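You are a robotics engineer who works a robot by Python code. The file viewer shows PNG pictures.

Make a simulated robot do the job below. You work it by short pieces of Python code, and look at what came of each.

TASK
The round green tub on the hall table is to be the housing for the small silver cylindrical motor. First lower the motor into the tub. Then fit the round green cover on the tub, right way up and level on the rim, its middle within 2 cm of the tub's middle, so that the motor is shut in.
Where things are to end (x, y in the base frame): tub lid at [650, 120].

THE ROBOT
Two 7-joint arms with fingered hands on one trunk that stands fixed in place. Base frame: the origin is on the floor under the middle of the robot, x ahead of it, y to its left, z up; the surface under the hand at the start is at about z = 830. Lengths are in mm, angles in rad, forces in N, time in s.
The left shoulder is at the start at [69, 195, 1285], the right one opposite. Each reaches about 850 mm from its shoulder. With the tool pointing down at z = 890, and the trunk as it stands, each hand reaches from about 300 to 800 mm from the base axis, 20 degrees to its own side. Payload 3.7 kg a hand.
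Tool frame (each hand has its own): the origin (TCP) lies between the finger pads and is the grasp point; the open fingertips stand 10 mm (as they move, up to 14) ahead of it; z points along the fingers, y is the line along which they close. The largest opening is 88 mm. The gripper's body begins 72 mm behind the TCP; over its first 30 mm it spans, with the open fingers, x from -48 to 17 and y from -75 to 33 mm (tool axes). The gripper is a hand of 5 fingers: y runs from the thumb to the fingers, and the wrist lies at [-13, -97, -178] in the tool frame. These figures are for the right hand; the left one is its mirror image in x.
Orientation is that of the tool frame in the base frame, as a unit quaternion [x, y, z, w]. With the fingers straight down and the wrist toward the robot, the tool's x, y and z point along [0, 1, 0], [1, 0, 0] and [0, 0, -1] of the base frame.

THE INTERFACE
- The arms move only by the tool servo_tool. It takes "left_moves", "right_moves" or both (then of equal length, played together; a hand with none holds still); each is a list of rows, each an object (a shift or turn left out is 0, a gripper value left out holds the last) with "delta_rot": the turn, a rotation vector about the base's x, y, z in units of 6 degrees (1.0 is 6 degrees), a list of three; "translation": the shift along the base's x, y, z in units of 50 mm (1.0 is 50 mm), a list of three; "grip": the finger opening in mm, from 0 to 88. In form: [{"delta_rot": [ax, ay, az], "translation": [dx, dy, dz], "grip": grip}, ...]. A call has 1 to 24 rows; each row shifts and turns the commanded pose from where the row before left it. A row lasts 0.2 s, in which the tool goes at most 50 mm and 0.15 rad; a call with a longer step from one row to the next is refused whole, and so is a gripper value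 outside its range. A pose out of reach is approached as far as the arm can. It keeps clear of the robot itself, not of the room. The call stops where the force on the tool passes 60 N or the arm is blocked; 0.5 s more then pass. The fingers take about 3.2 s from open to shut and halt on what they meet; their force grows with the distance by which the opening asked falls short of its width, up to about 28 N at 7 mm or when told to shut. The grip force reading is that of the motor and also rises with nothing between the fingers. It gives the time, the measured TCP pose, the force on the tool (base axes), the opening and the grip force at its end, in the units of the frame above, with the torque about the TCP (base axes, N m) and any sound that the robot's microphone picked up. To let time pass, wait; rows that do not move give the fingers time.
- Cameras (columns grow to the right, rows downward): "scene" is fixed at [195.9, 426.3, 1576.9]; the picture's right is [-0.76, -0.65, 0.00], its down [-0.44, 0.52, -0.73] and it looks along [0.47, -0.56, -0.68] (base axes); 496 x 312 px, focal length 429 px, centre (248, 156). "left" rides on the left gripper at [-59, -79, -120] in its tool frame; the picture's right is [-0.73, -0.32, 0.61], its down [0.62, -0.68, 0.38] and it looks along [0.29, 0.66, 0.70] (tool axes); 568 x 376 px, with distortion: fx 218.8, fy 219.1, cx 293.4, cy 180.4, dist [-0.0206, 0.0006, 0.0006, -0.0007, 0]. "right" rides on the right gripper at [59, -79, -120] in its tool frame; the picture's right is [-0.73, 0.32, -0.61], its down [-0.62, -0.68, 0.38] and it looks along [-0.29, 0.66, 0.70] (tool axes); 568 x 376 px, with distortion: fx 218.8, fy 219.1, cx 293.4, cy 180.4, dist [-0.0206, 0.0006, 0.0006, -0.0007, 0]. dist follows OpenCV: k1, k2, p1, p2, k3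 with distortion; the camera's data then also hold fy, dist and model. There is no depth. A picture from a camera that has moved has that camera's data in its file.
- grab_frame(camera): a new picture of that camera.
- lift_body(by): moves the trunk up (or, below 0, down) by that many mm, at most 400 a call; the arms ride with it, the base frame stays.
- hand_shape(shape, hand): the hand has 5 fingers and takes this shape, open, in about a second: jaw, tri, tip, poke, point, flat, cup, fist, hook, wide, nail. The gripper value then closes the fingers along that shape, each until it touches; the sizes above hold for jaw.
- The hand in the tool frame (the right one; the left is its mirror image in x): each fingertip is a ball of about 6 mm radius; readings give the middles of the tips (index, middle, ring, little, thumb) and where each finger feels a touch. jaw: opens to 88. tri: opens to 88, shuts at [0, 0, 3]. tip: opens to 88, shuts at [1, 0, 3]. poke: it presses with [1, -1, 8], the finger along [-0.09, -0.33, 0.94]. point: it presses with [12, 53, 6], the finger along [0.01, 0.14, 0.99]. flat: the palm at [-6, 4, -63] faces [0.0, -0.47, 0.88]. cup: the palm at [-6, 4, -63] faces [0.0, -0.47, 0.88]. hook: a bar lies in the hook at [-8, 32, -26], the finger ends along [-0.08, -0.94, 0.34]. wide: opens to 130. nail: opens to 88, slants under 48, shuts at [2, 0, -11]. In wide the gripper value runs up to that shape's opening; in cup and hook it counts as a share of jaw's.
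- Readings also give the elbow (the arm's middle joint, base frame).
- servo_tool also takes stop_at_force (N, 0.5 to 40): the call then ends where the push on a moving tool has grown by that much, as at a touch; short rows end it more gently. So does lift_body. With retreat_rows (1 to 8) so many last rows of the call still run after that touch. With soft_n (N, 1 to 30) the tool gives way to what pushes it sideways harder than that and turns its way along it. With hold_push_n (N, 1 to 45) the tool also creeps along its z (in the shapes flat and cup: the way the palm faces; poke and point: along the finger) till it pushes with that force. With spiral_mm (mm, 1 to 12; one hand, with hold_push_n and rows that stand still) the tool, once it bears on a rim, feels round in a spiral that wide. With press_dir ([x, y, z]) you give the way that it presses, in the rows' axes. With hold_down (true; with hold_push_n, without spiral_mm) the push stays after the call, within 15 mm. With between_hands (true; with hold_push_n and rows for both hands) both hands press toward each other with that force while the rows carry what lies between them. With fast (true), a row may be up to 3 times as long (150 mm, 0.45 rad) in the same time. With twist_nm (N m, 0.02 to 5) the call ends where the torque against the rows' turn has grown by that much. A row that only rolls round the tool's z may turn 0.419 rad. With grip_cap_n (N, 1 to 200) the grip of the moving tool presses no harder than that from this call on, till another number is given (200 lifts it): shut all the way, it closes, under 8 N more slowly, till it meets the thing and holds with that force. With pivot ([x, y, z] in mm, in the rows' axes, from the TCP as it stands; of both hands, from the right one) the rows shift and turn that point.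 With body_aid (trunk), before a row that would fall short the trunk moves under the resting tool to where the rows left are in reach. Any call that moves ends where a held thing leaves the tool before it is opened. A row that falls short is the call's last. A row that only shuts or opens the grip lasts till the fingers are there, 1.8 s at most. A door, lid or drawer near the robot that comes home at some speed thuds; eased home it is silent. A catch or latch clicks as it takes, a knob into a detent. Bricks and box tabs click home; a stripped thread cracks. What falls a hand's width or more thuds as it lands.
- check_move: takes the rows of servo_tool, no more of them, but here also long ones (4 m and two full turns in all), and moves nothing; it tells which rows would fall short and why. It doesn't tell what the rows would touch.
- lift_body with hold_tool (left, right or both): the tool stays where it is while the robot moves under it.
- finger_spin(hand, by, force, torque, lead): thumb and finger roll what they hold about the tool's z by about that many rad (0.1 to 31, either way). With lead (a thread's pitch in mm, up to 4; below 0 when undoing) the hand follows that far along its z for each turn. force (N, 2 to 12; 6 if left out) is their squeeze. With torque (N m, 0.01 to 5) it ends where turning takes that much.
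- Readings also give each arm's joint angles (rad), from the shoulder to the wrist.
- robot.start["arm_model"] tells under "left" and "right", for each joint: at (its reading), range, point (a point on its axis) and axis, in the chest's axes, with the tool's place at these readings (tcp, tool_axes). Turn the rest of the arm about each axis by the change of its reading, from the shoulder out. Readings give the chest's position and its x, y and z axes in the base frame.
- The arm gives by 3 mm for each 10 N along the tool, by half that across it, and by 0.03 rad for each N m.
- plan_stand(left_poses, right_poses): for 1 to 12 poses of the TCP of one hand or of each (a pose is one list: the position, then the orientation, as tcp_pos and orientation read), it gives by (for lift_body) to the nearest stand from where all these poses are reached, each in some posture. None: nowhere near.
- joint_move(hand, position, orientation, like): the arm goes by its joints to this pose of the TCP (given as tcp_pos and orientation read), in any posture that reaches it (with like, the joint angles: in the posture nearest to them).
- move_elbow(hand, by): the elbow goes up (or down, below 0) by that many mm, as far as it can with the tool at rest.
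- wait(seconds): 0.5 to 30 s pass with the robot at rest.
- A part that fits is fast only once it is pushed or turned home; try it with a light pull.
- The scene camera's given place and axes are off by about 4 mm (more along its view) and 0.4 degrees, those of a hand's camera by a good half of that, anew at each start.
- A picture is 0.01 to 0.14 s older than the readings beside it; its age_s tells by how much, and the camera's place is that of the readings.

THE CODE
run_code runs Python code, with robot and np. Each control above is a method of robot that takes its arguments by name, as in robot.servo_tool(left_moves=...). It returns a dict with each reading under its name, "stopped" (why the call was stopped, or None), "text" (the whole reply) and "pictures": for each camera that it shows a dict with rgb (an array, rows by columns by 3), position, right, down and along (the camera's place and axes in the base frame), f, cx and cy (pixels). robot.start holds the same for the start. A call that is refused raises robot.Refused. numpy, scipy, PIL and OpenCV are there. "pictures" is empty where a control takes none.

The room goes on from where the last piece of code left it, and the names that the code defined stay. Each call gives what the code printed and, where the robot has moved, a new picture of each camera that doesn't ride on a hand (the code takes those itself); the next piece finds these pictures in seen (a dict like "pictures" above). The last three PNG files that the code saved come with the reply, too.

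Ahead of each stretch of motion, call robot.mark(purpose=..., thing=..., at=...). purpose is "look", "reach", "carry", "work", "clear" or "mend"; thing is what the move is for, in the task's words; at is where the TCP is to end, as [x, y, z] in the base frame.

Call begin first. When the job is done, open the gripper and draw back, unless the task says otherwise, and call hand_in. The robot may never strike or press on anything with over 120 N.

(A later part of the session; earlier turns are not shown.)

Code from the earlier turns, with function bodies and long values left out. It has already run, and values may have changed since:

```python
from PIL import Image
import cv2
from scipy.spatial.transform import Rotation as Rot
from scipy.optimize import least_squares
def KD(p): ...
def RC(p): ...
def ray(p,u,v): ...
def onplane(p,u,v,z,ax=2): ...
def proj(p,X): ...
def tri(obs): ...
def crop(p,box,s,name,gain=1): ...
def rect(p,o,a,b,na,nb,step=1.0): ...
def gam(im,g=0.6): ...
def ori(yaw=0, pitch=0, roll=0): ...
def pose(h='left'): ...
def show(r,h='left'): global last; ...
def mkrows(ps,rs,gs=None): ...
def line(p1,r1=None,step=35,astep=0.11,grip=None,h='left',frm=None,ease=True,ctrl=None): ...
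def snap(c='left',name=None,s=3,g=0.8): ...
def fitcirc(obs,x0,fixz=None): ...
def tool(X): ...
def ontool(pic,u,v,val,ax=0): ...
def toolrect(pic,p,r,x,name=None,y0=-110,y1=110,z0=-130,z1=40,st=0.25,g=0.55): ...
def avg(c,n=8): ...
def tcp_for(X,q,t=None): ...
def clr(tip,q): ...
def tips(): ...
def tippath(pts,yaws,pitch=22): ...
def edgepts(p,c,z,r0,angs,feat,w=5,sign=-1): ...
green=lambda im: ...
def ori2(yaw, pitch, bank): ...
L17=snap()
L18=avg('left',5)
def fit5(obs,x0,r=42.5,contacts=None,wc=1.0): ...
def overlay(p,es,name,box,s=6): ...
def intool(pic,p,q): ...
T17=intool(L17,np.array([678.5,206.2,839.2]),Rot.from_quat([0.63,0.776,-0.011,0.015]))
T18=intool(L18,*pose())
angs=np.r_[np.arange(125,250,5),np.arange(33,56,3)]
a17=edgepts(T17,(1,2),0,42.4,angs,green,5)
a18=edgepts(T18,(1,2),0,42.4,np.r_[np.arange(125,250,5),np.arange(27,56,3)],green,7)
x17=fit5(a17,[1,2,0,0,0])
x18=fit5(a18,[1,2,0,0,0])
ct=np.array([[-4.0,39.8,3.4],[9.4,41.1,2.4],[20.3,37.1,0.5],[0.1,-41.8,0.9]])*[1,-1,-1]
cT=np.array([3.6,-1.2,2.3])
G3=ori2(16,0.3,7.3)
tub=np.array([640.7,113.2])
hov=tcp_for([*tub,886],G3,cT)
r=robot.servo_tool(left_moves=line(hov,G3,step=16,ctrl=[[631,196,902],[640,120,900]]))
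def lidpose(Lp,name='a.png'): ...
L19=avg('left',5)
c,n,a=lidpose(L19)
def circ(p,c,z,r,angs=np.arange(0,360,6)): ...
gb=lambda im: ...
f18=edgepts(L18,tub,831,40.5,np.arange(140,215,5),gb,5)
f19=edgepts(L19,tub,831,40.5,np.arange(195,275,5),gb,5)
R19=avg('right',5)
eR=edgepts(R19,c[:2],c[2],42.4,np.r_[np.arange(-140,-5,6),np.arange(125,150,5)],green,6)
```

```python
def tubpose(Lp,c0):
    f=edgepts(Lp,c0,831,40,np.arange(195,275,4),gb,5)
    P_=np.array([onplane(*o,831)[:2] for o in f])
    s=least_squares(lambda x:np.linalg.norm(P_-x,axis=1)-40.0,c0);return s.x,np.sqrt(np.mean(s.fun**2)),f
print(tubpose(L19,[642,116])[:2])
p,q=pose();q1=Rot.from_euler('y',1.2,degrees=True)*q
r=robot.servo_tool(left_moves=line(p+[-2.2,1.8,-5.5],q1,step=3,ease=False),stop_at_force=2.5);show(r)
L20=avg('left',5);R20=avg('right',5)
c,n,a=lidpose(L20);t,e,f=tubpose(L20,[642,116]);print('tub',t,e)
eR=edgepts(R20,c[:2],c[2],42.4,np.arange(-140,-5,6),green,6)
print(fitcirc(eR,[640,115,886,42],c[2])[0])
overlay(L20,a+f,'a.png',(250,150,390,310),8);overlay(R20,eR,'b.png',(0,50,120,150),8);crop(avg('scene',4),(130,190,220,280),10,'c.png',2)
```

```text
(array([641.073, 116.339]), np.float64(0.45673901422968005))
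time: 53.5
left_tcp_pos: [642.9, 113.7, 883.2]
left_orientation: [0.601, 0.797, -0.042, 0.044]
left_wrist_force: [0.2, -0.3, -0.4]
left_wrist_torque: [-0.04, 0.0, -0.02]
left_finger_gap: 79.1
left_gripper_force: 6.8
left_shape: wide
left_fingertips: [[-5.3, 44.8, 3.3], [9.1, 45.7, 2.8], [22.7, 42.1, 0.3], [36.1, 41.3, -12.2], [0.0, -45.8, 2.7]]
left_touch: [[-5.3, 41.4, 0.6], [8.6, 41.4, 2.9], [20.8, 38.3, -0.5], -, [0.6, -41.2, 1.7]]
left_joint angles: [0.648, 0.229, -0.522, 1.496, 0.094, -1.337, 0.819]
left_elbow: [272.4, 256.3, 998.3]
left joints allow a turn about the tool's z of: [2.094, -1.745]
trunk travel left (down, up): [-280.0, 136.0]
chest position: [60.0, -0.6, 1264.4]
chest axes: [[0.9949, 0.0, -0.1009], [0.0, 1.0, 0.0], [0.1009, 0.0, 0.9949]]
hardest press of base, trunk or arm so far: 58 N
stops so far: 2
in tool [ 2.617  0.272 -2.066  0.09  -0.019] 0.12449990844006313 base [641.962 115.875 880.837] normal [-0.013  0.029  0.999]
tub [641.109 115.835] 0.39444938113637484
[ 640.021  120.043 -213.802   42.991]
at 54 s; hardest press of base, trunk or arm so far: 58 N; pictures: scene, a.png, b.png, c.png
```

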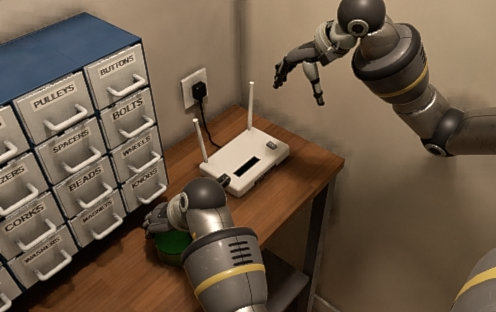

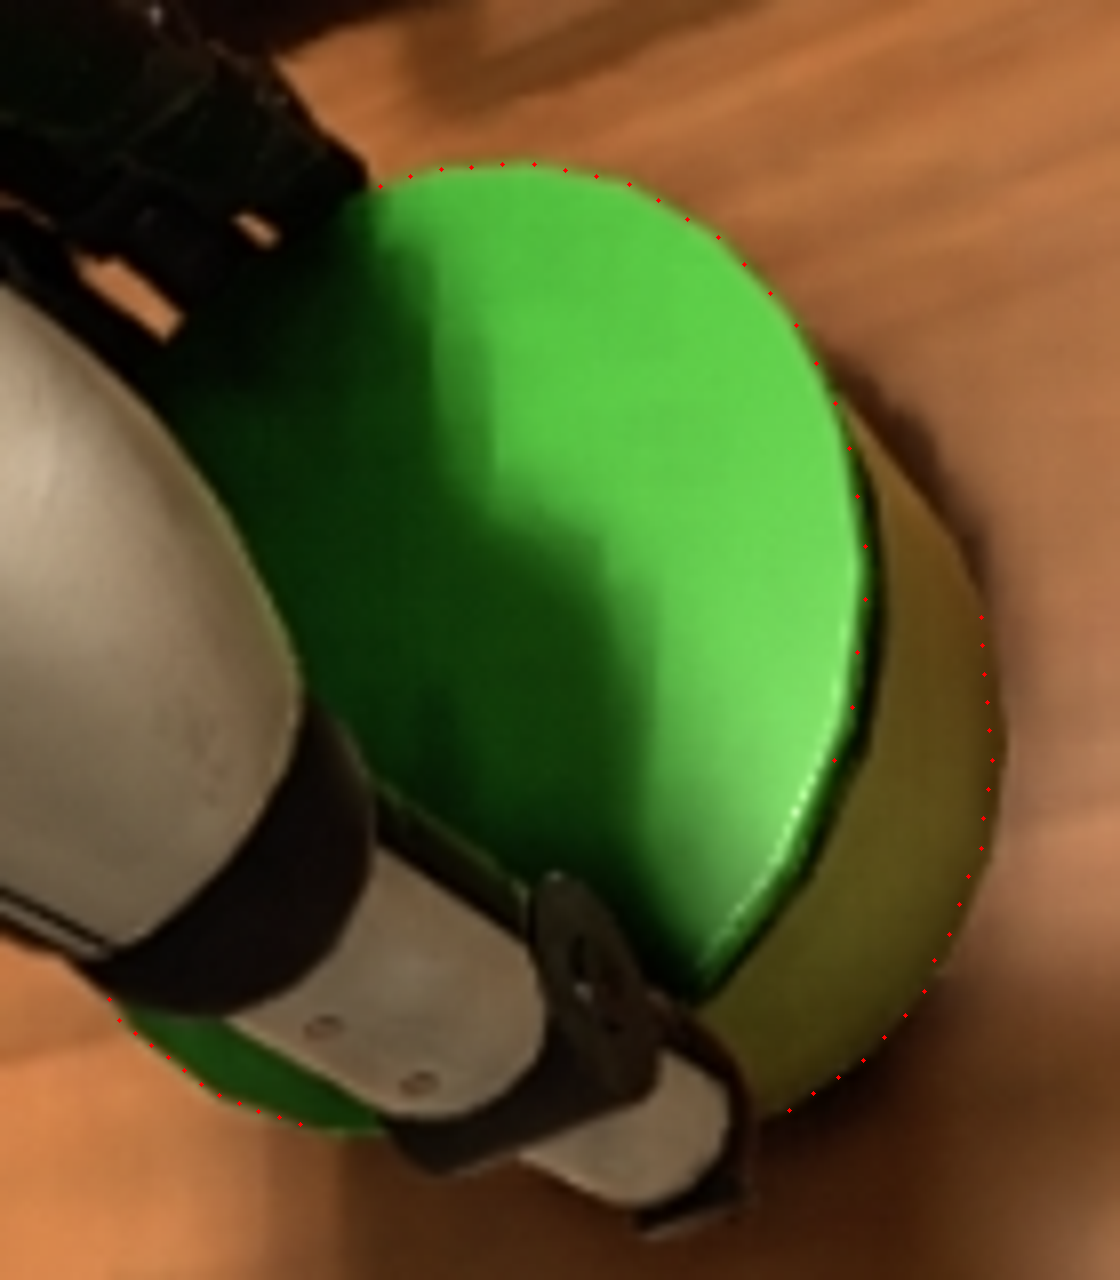

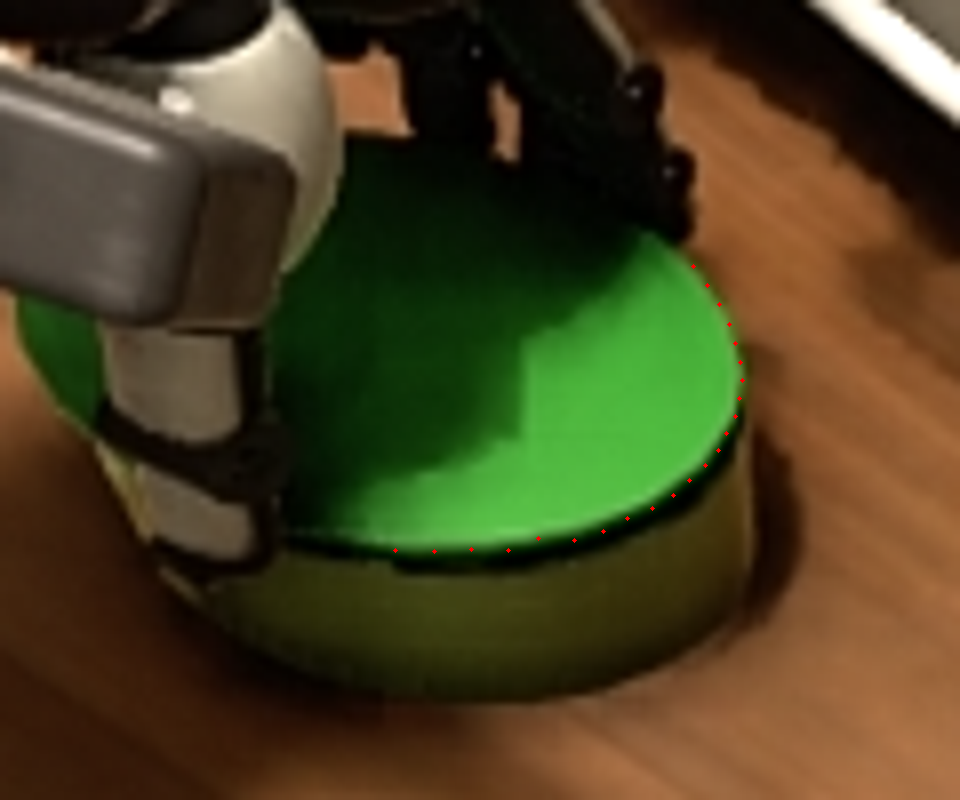

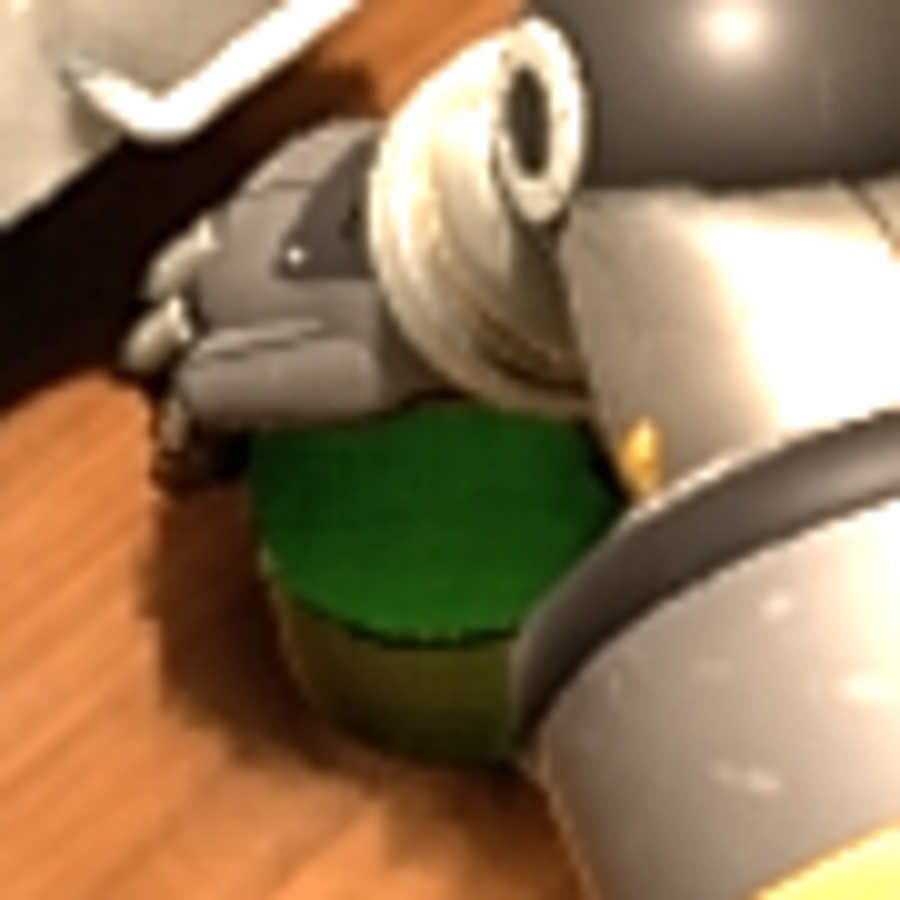

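```python
def sideview(pic,c,g=0.7):
    o=np.array(pic['position']);d=np.array([c[0]-o[0],c[1]-o[1],0]);d/=np.linalg.norm(d);s=np.array([d[1],-d[0],0])
    im=gam(rect(pic,np.array([c[0],c[1],930])-55*s,s,[0,0,-1],1100,1300,0.1),g).copy()
    for v in(-45,-40,40,45):
        x=int((v+55)*10)
        for y in range(0,1300,20):cv2.line(im,(x,y),(x,y+5),(0,255,255),1)
    for z in(880,870,830):cv2.line(im,(0,(930-z)*10),(80,(930-z)*10),(255,255,0),1);cv2.line(im,(1020,(930-z)*10),(1100,(930-z)*10),(255,255,0),1)
    print('side dir',s,'dist',np.linalg.norm(o[:2]-c));return im
S20=avg('scene',8)
Image.fromarray(sideview(L20,np.array([641.5,116]))).save('a.png');Image.fromarray(sideview(R20,np.array([640.5,116.7]))).save('b.png');Image.fromarray(sideview(S20,np.array([643,122]))).save('c.png')
```

```text
side dir [ 0.732 -0.682  0.   ] dist 89.78825090177448
side dir [ 0.828 -0.56   0.   ] dist 271.92057663957684
side dir [-0.563 -0.827  0.   ] dist 540.829825360991
at 54 s; hardest press of base, trunk or arm so far: 58 N; pictures: a.png, b.png, c.png
```

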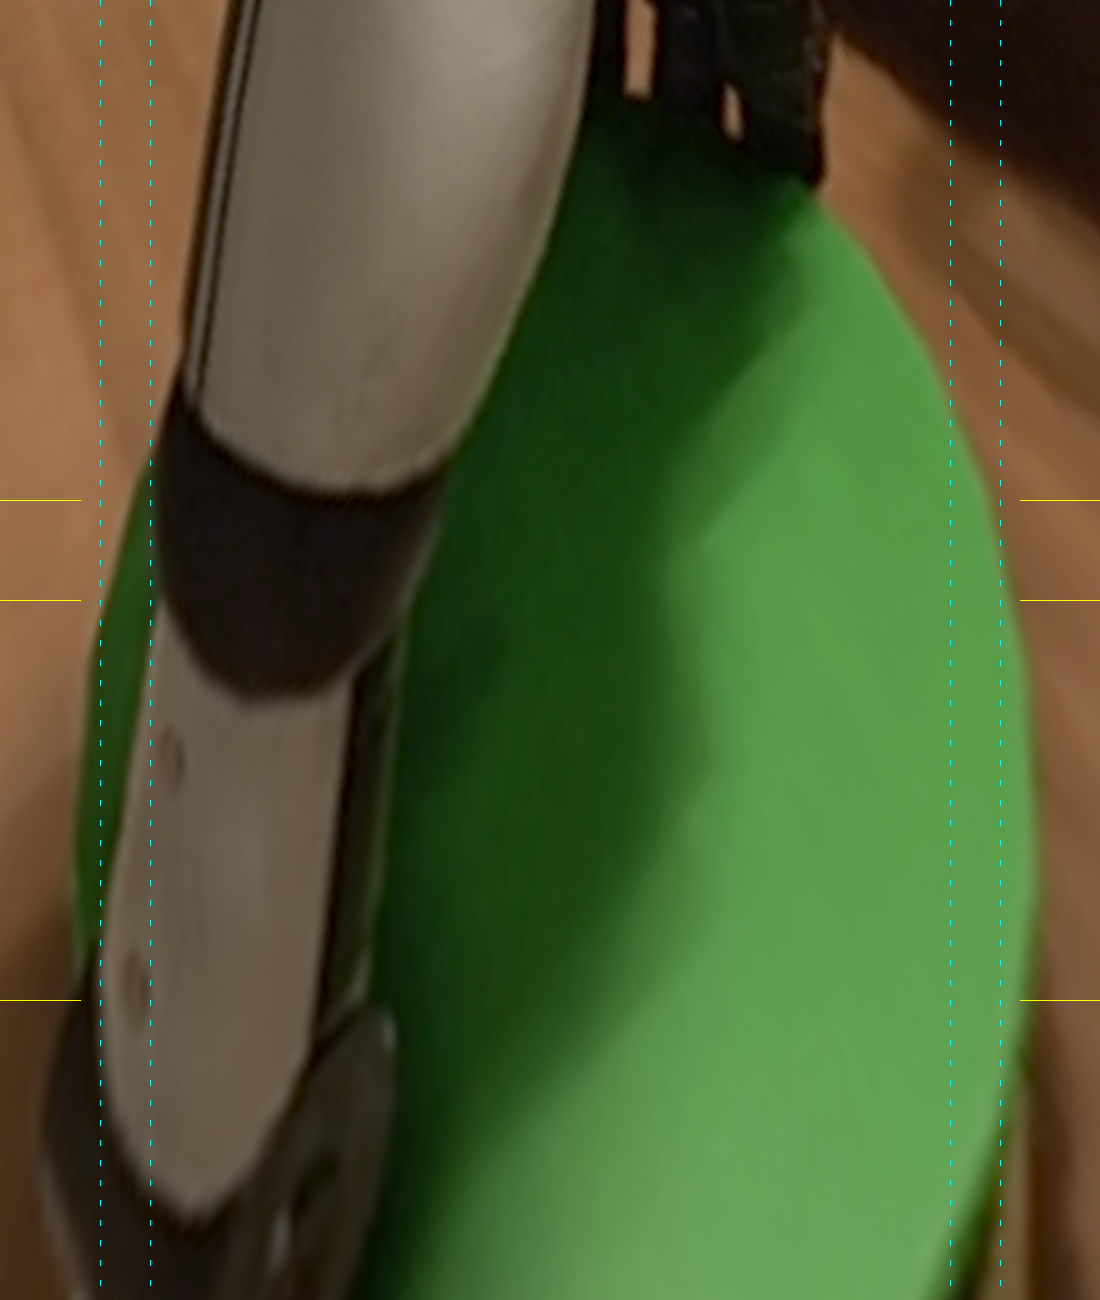

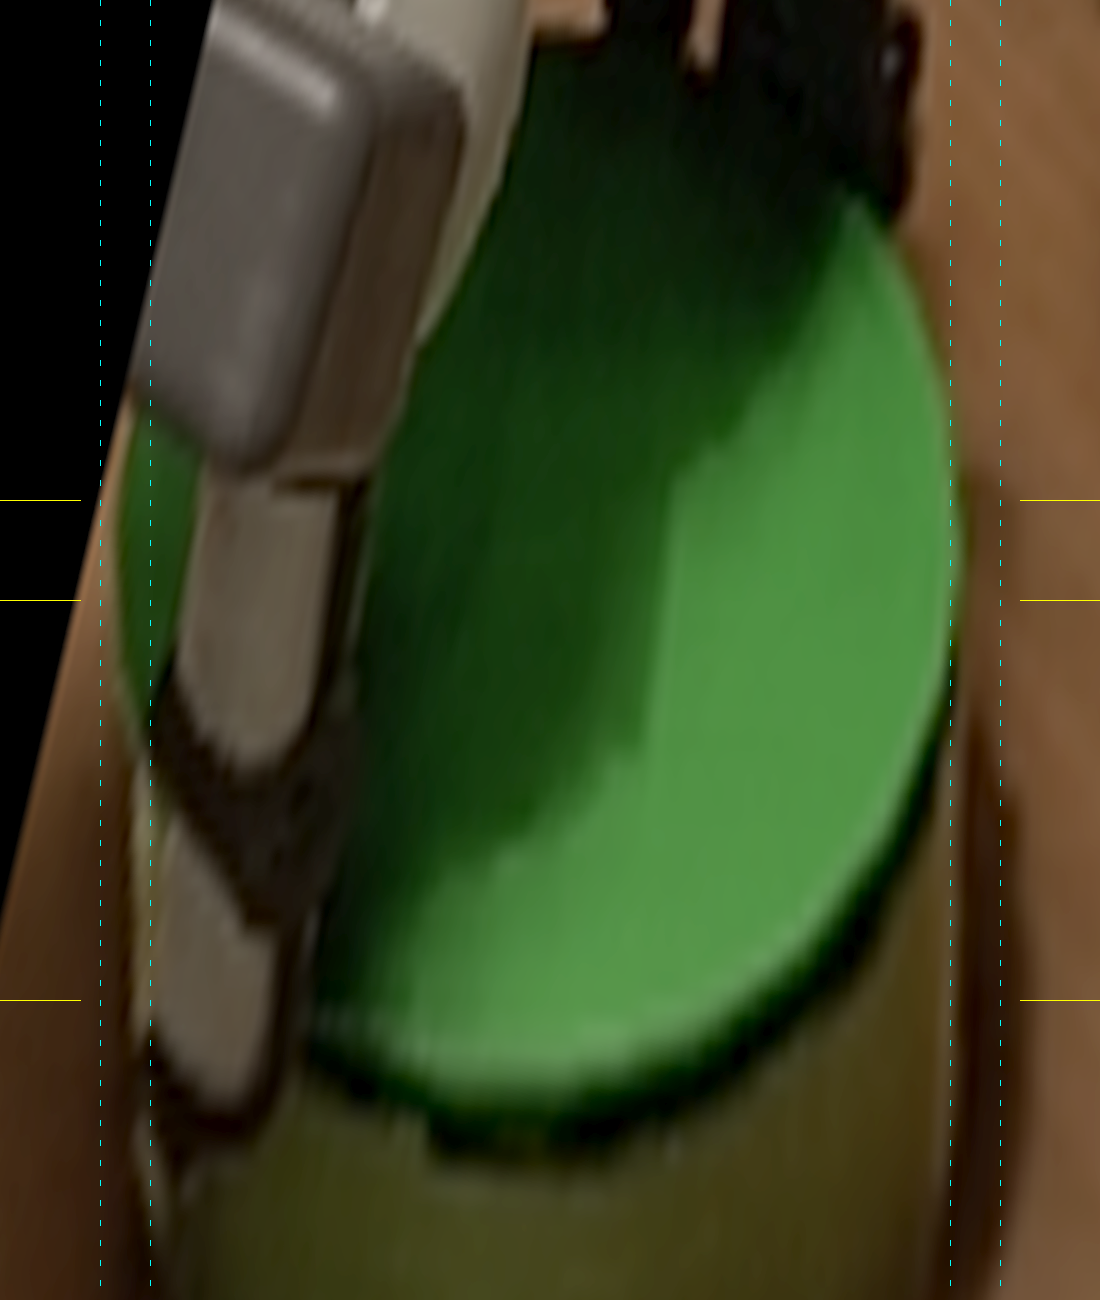

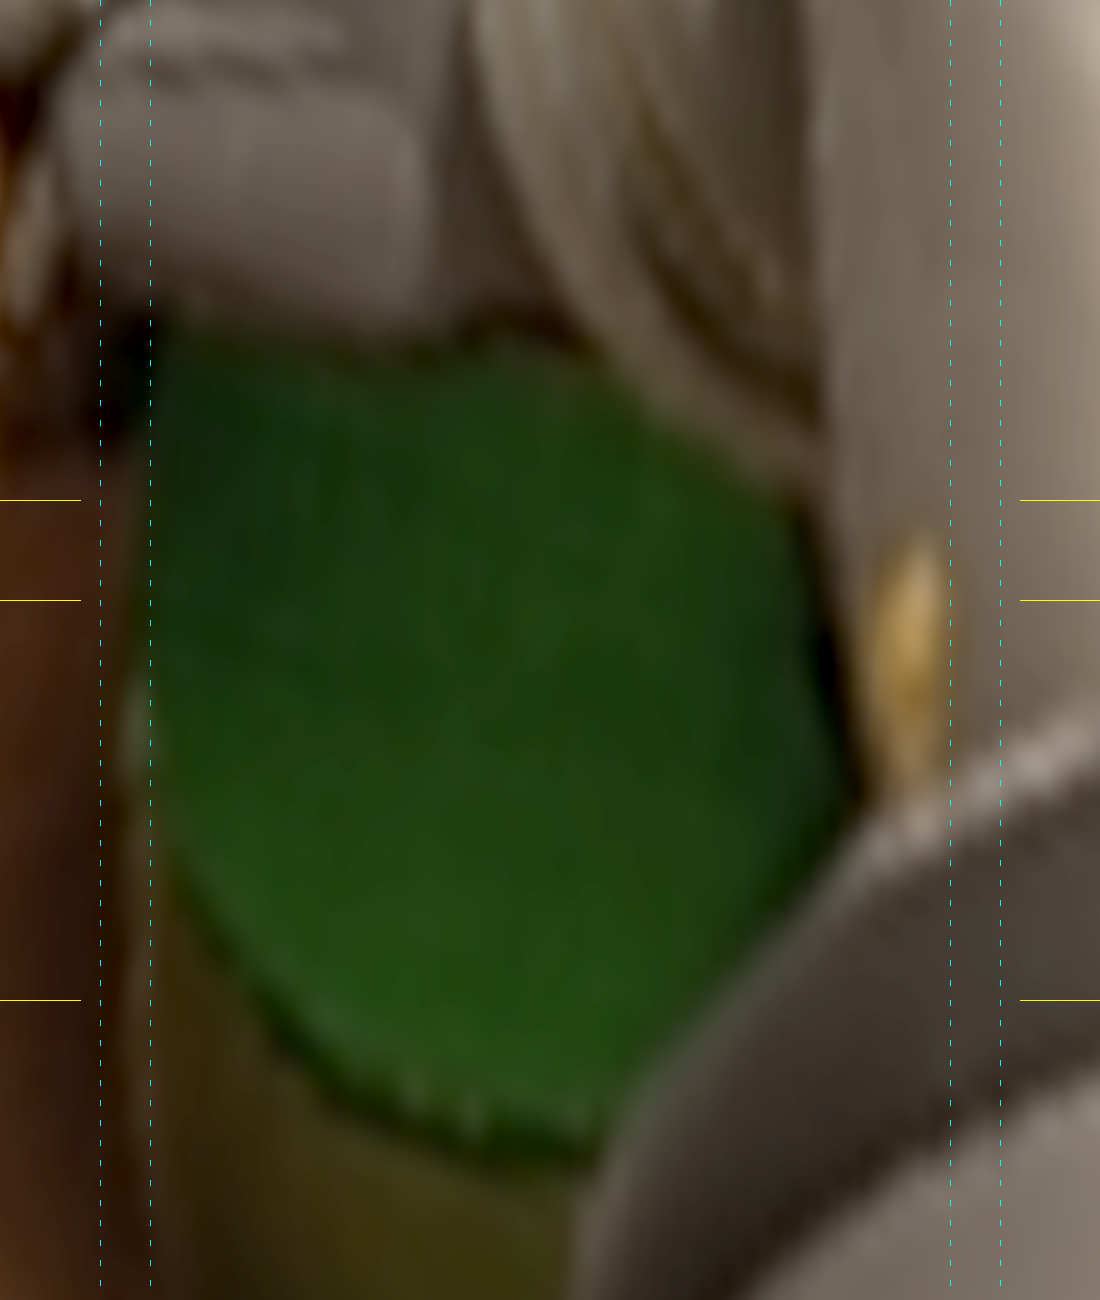

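```python
p,q=pose();q1=Rot.from_rotvec(np.radians(1.2)*np.array([np.cos(.28),np.sin(.28),0]))*q
rows=mkrows([p,p+[0.8,0,-1.5]],[q,q1])+[{'translation':[0,0,-1.3/50]}]*9
r=robot.servo_tool(left_moves=rows,stop_at_force=3);show(r)
L21=avg('left',5);R21=avg('right',5);S21=avg('scene',6)
c,n,a=lidpose(L21);t,e,f=tubpose(L21,[642,116]);print('tub',t,e)
crop(L21,(250,150,390,310),7,'a.png',1.6);Image.fromarray(sideview(R21,np.array([640.5,116.7]))).save('b.png');Image.fromarray(sideview(S21,np.array([643,122]))).save('c.png')
```

```text
time: 55.1
left_tcp_pos: [643.1, 112.8, 881.3]
left_orientation: [0.601, 0.798, -0.036, 0.036]
left_wrist_force: [0.2, 0.4, 1.1]
left_wrist_torque: [0.01, 0.05, 0.02]
left_finger_gap: 78.9
left_gripper_force: 6.8
left_shape: wide
left_fingertips: [[-5.3, 44.8, 3.3], [9.1, 45.7, 2.8], [22.7, 42.1, 0.3], [36.1, 41.3, -12.2], [-0.2, -46.4, 1.8]]
left_touch: [[-5.6, 40.9, 0.9], [8.0, 41.8, 3.1], [21.3, 37.8, 1.1], -, [1.3, -42.0, 0.8]]
left_joint angles: [0.654, 0.222, -0.531, 1.478, 0.08, -1.34, 0.815]
left_elbow: [272.3, 254.9, 995.7]
left joints allow a turn about the tool's z of: [2.094, -1.745]
trunk travel left (down, up): [-280.0, 135.0]
chest position: [59.8, -0.6, 1264.4]
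chest axes: [[0.9949, 0.0, -0.1007], [0.0, 1.0, 0.0], [0.1007, 0.0, 0.9949]]
hardest press of base, trunk or arm so far: 58 N
stops so far: 2
stopped in row 5 (left hand): the force on the tool changed by as much as was asked; the commanded pose now lies on the row's line, as far along as the tool got
in tool [ 3.604 -0.095 -2.895  0.098 -0.006] 0.13155024957914319 base [642.24  115.98  878.056] normal [0.007 0.005 1.   ]
tub [640.341 116.834] 0.5095659154391009
side dir [ 0.828 -0.561  0.   ] dist 272.0327186203895
side dir [-0.563 -0.827  0.   ] dist 540.829825360991
at 55 s; hardest press of base, trunk or arm so far: 58 N; pictures: scene, a.png, b.png, c.png
```

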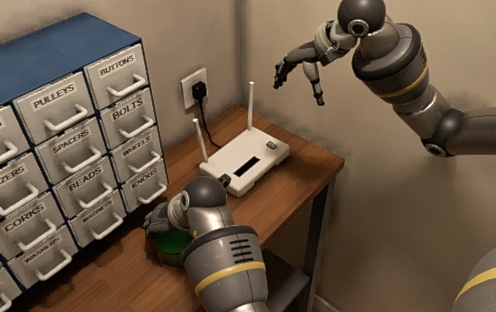

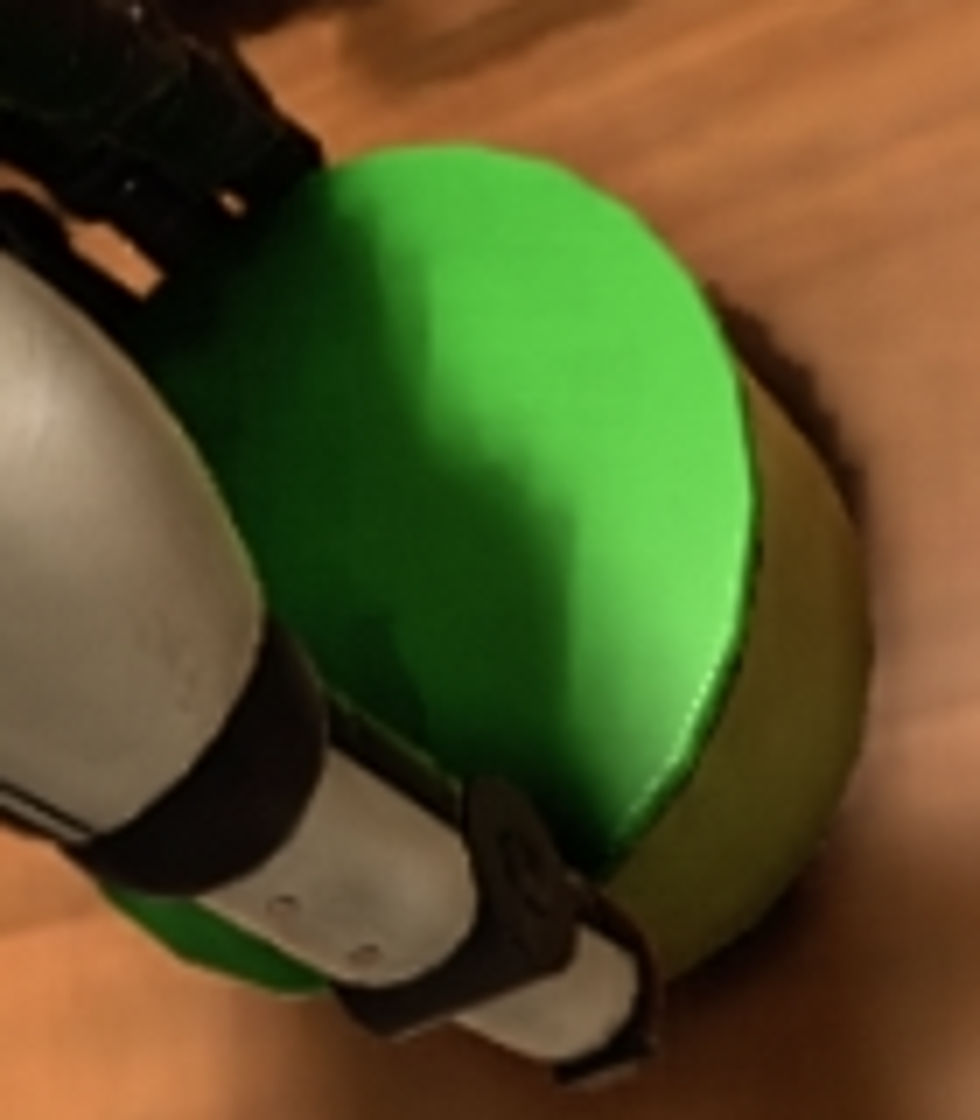

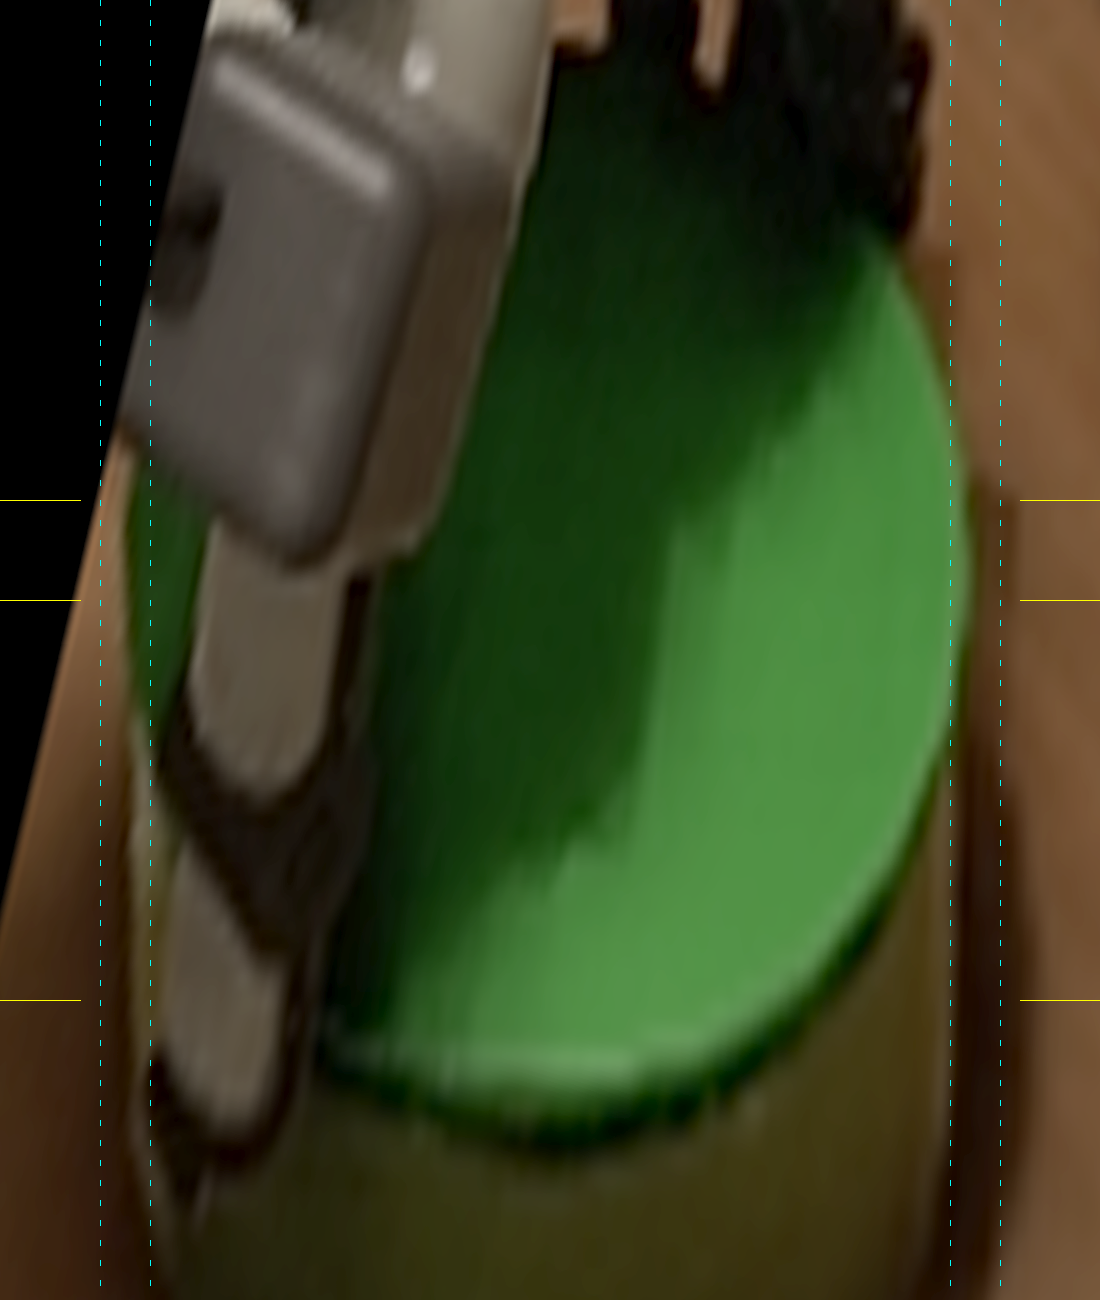

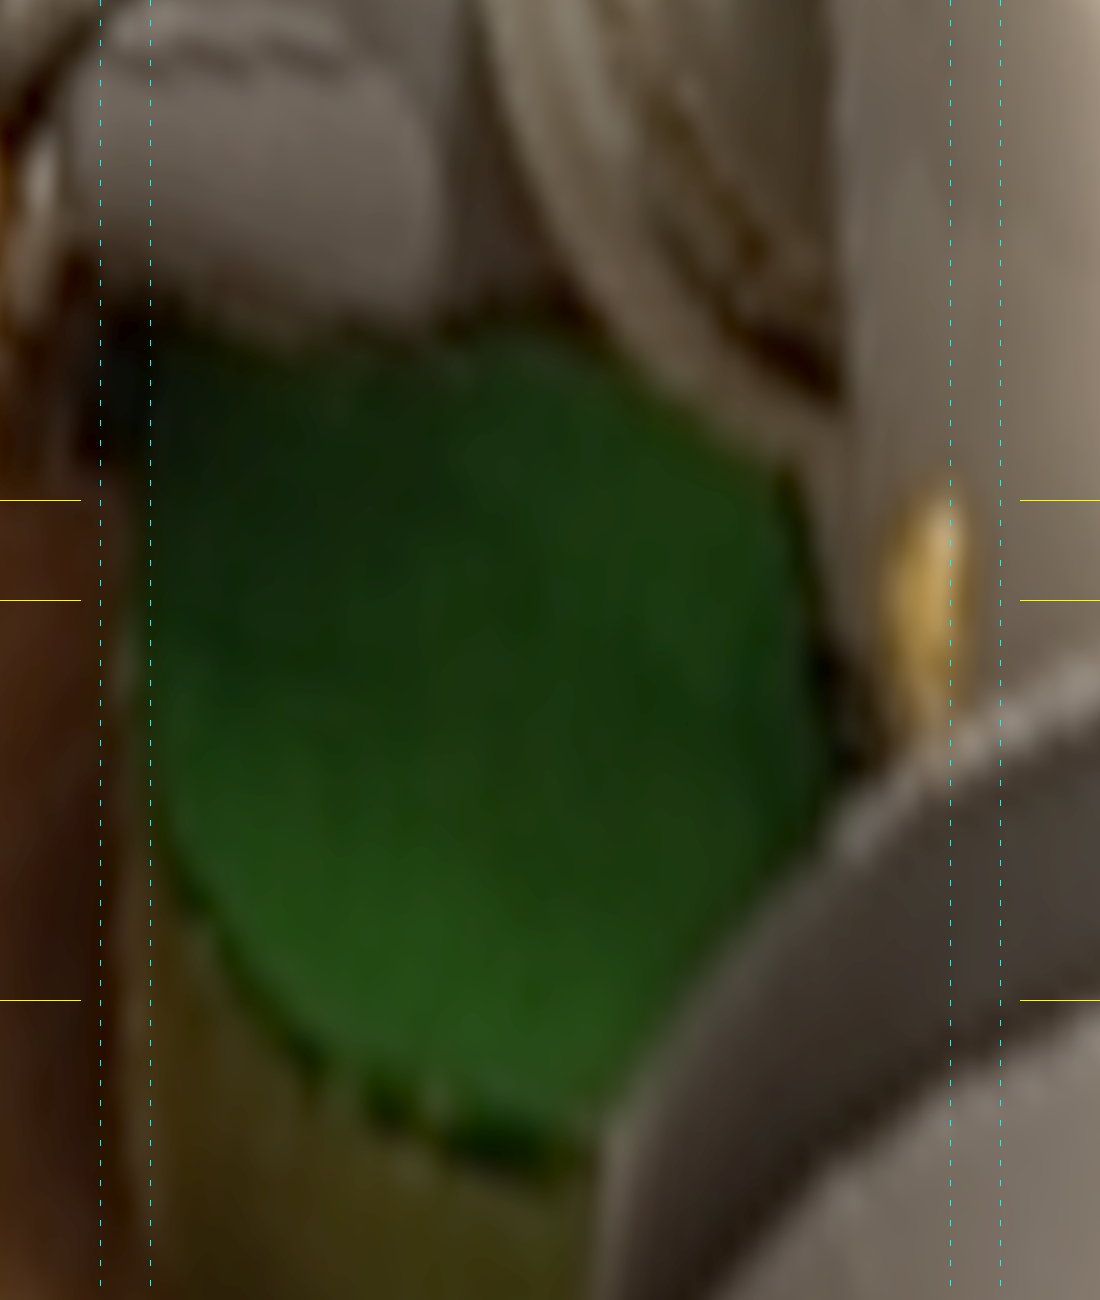

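```python
robot.mark(purpose='work',thing='round green cover',at=[643,113,876])
r=robot.servo_tool(left_moves=[{'translation':[0,0,-1.0/50]}]*8,stop_at_force=8);show(r)
def views(tag=None):
    global Lx,Rx,Sx
    Lx=avg('left',5);Rx=avg('right',5);Sx=avg('scene',6)
    crop(Lx,(250,150,390,310),7,'a.png',1.6);Image.fromarray(sideview(Rx,np.array([640.5,116.7]))).save('b.png');Image.fromarray(sideview(Sx,np.array([643,122]))).save('c.png')
views();c,n,a=lidpose(Lx);t,e,f=tubpose(Lx,[642,116]);print('tub',t,e)
```

```text
time: 57.1
left_tcp_pos: [644.1, 113.0, 876.6]
left_orientation: [0.6, 0.798, -0.036, 0.037]
left_wrist_force: [0.5, 1.0, 6.3]
left_wrist_torque: [-0.01, 0.03, 0.02]
left_finger_gap: 78.6
left_gripper_force: 7.2
left_shape: wide
left_fingertips: [[-5.3, 44.8, 3.3], [9.1, 45.7, 2.8], [22.6, 43.0, -0.1], [36.1, 41.3, -12.2], [1.3, -47.2, 2.0]]
left_touch: [[-4.7, 40.8, -1.0], [9.0, 42.6, 1.8], [20.3, 39.1, 0.2], -, [0.7, -40.9, -4.7]]
left_joint angles: [0.649, 0.222, -0.532, 1.473, 0.075, -1.33, 0.819]
left_elbow: [272.6, 255.2, 998.0]
left joints allow a turn about the tool's z of: [2.094, -1.745]
trunk travel left (down, up): [-280.0, 135.0]
chest position: [59.4, -0.3, 1263.3]
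chest axes: [[0.9949, 0.0, -0.1004], [0.0, 1.0, 0.0], [0.1004, 0.0, 0.9949]]
hardest press of base, trunk or arm so far: 58 N
stops so far: 2
side dir [ 0.827 -0.562  0.   ] dist 272.2011204973264
side dir [-0.563 -0.827  0.   ] dist 540.829825360991
in tool [3.42  1.875 2.164 0.056 0.029] 0.12573455849325893 base [641.318 115.969 878.427] normal [0.028 0.056 0.998]
tub [639.898 116.349] 0.5927708183315505
at 57 s; hardest press of base, trunk or arm so far: 58 N; pictures: scene, a.png, b.png, c.png
```

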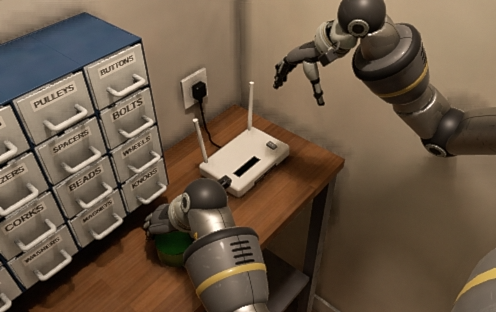

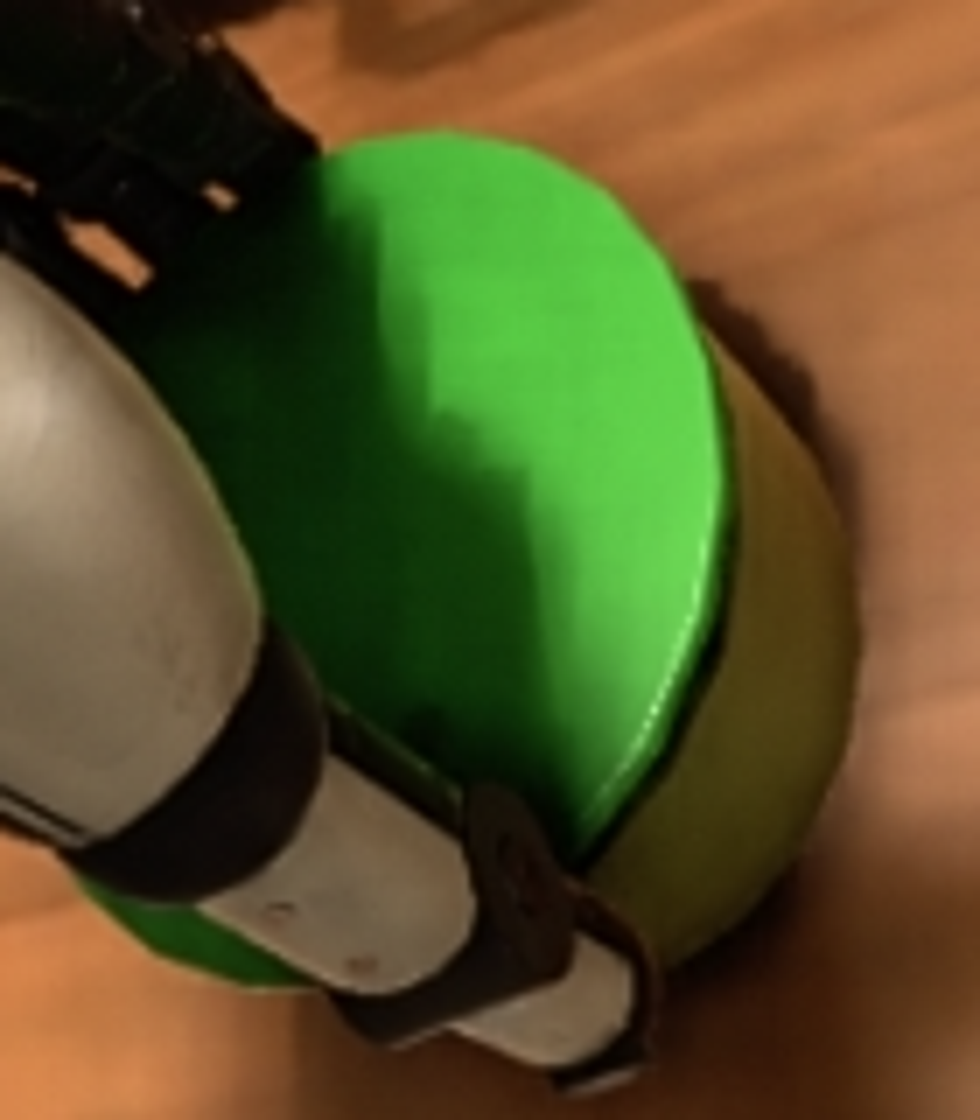

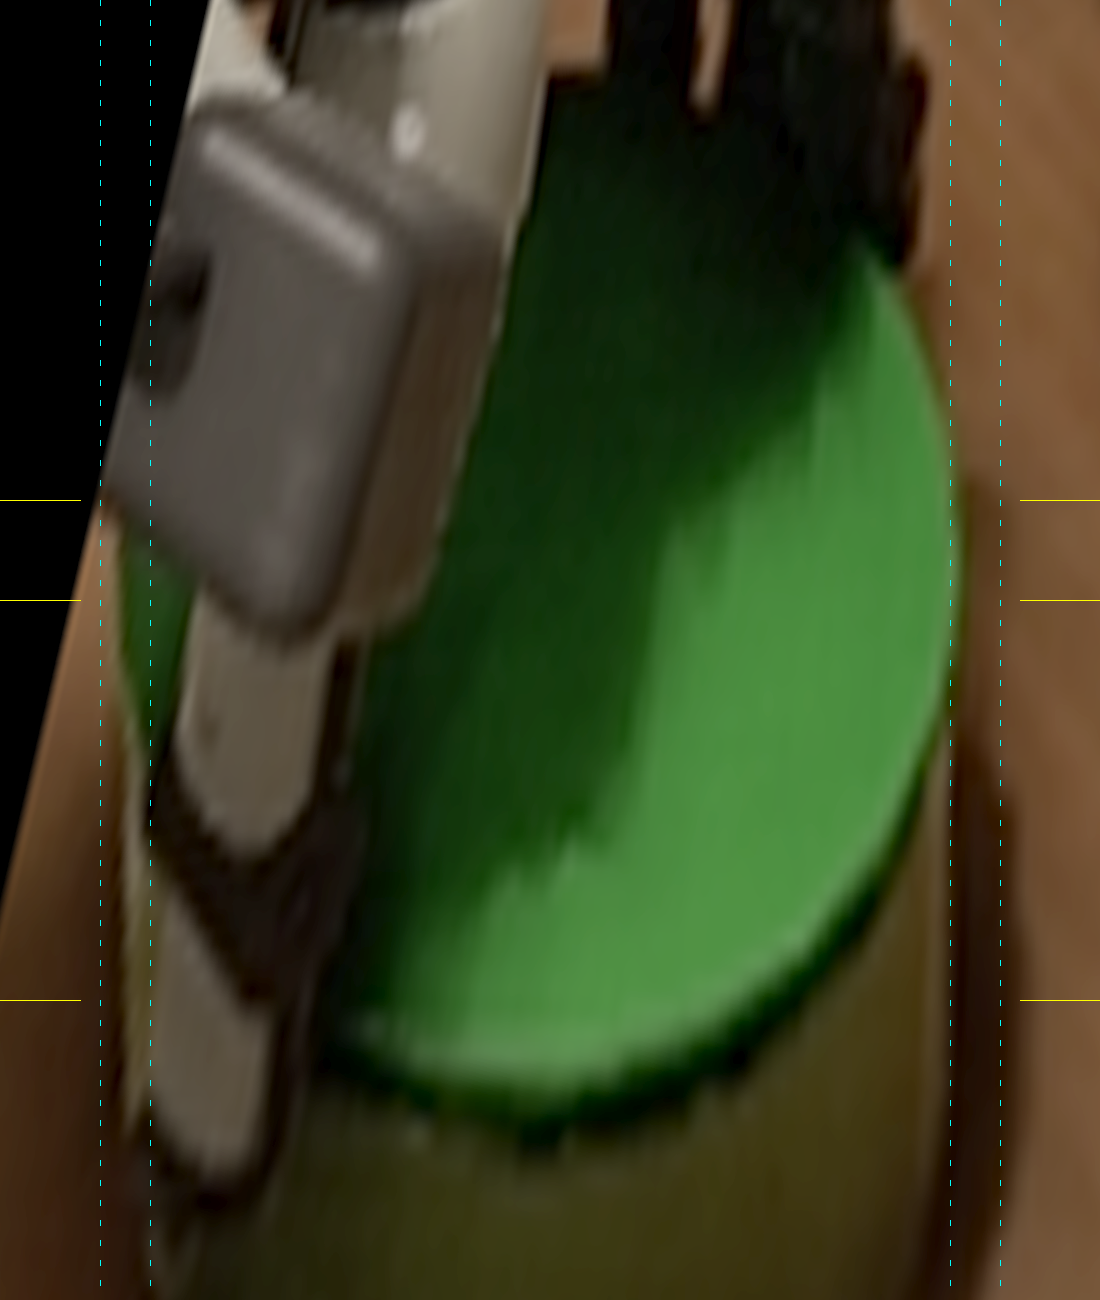

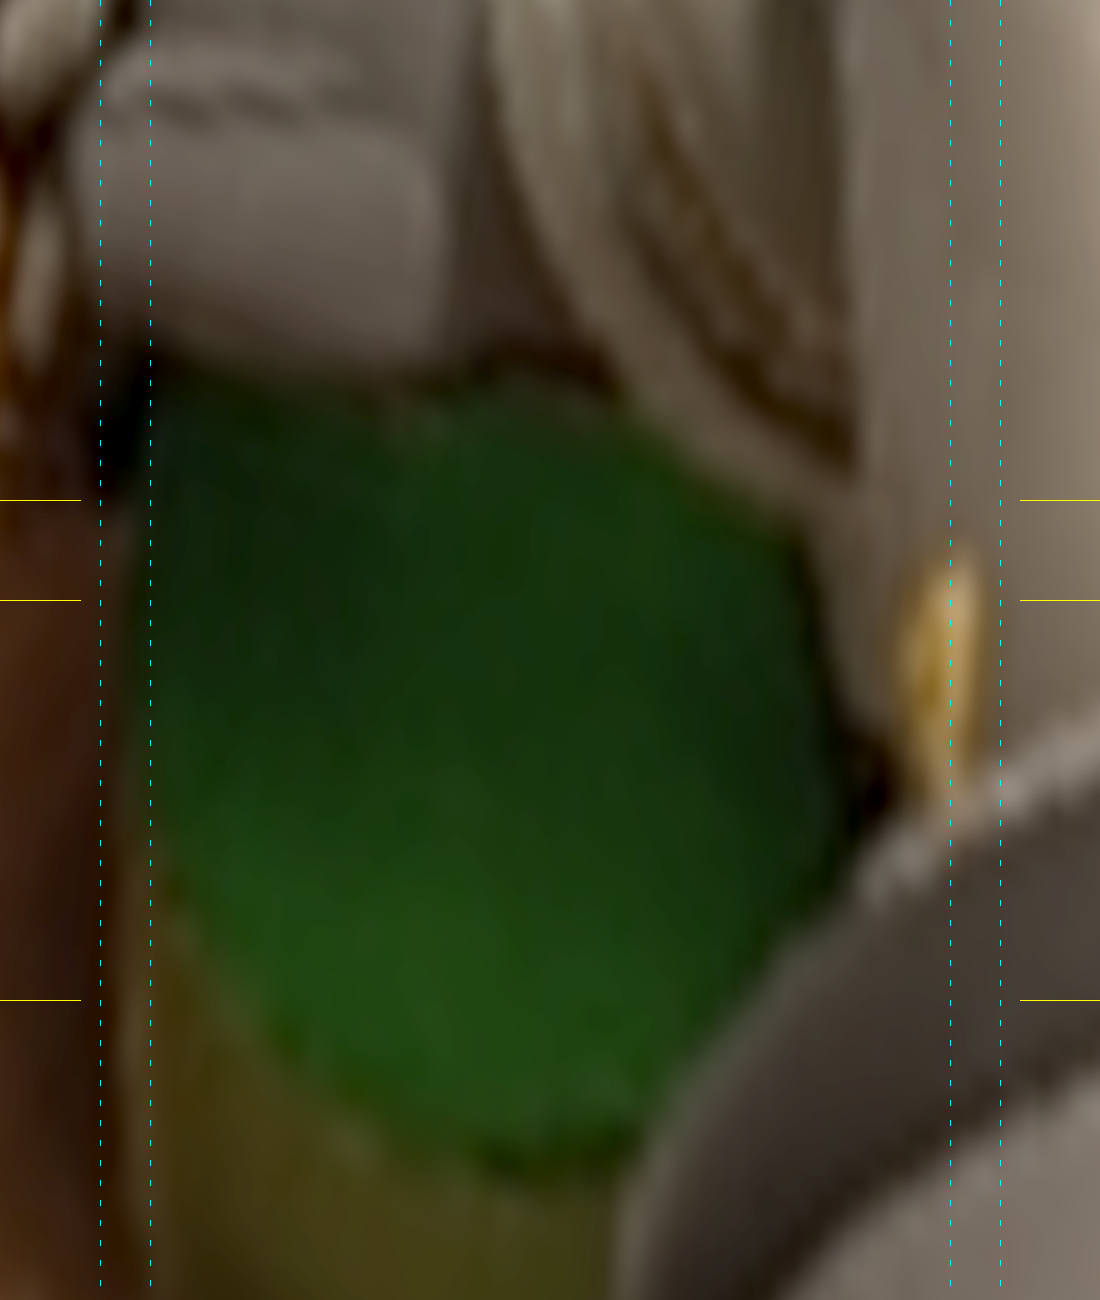

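```python
T=lambda x,y,z:{'translation':[x/50,y/50,z/50]}
r=robot.servo_tool(left_moves=[T(0,0,2.6),T(0.5,1.1,0.3),T(0.5,1.2,0),T(0,0,-1.2),T(0,0,-1.2),T(0,0,-1.2),{},{}]);show(r)
views();c,n,a=lidpose(Lx);t,e,f=tubpose(Lx,[642,116]);print('tub',t,e)
```

```text
time: 58.8
left_tcp_pos: [643.2, 115.2, 874.9]
left_orientation: [0.601, 0.798, -0.036, 0.037]
left_wrist_force: [1.1, -1.0, 6.0]
left_mean force: [0.64, -0.92, 5.66]
left_wrist_torque: [-0.03, 0.09, 0.04]
left_finger_gap: 78.3
left_gripper_force: 7.0
left_shape: wide
left_fingertips: [[-5.4, 46.2, 2.7], [10.2, 45.7, 3.2], [22.6, 43.0, -0.1], [36.1, 41.3, -12.2], [0.5, -47.6, 1.7]]
left_touch: [[-4.2, 40.9, -1.9], [9.2, 42.6, 2.3], [20.4, 37.1, -0.5], -, [0.3, -40.6, -5.6]]
left_joint angles: [0.648, 0.225, -0.529, 1.47, 0.08, -1.323, 0.813]
left_elbow: [272.5, 253.9, 994.1]
left joints allow a turn about the tool's z of: [2.094, -1.571]
trunk travel left (down, up): [-280.0, 135.0]
chest position: [59.4, -0.5, 1263.3]
chest axes: [[0.995, 0.0, -0.1004], [0.0, 1.0, 0.0002], [0.1004, -0.0002, 0.995]]
hardest press of base, trunk or arm so far: 58 N
stops so far: 2
side dir [ 0.827 -0.562  0.   ] dist 272.2838592351739
side dir [-0.563 -0.827  0.   ] dist 540.829825360991
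in tool [ 2.159 -0.312  3.206  0.032  0.044] 0.1379923593602484 base [642.855 117.677 877.864] normal [0.035 0.083 0.996]
tub [640.389 117.89 ] 0.5632220993890839
at 59 s; hardest press of base, trunk or arm so far: 58 N; pictures: scene, a.png, b.png, c.png
```

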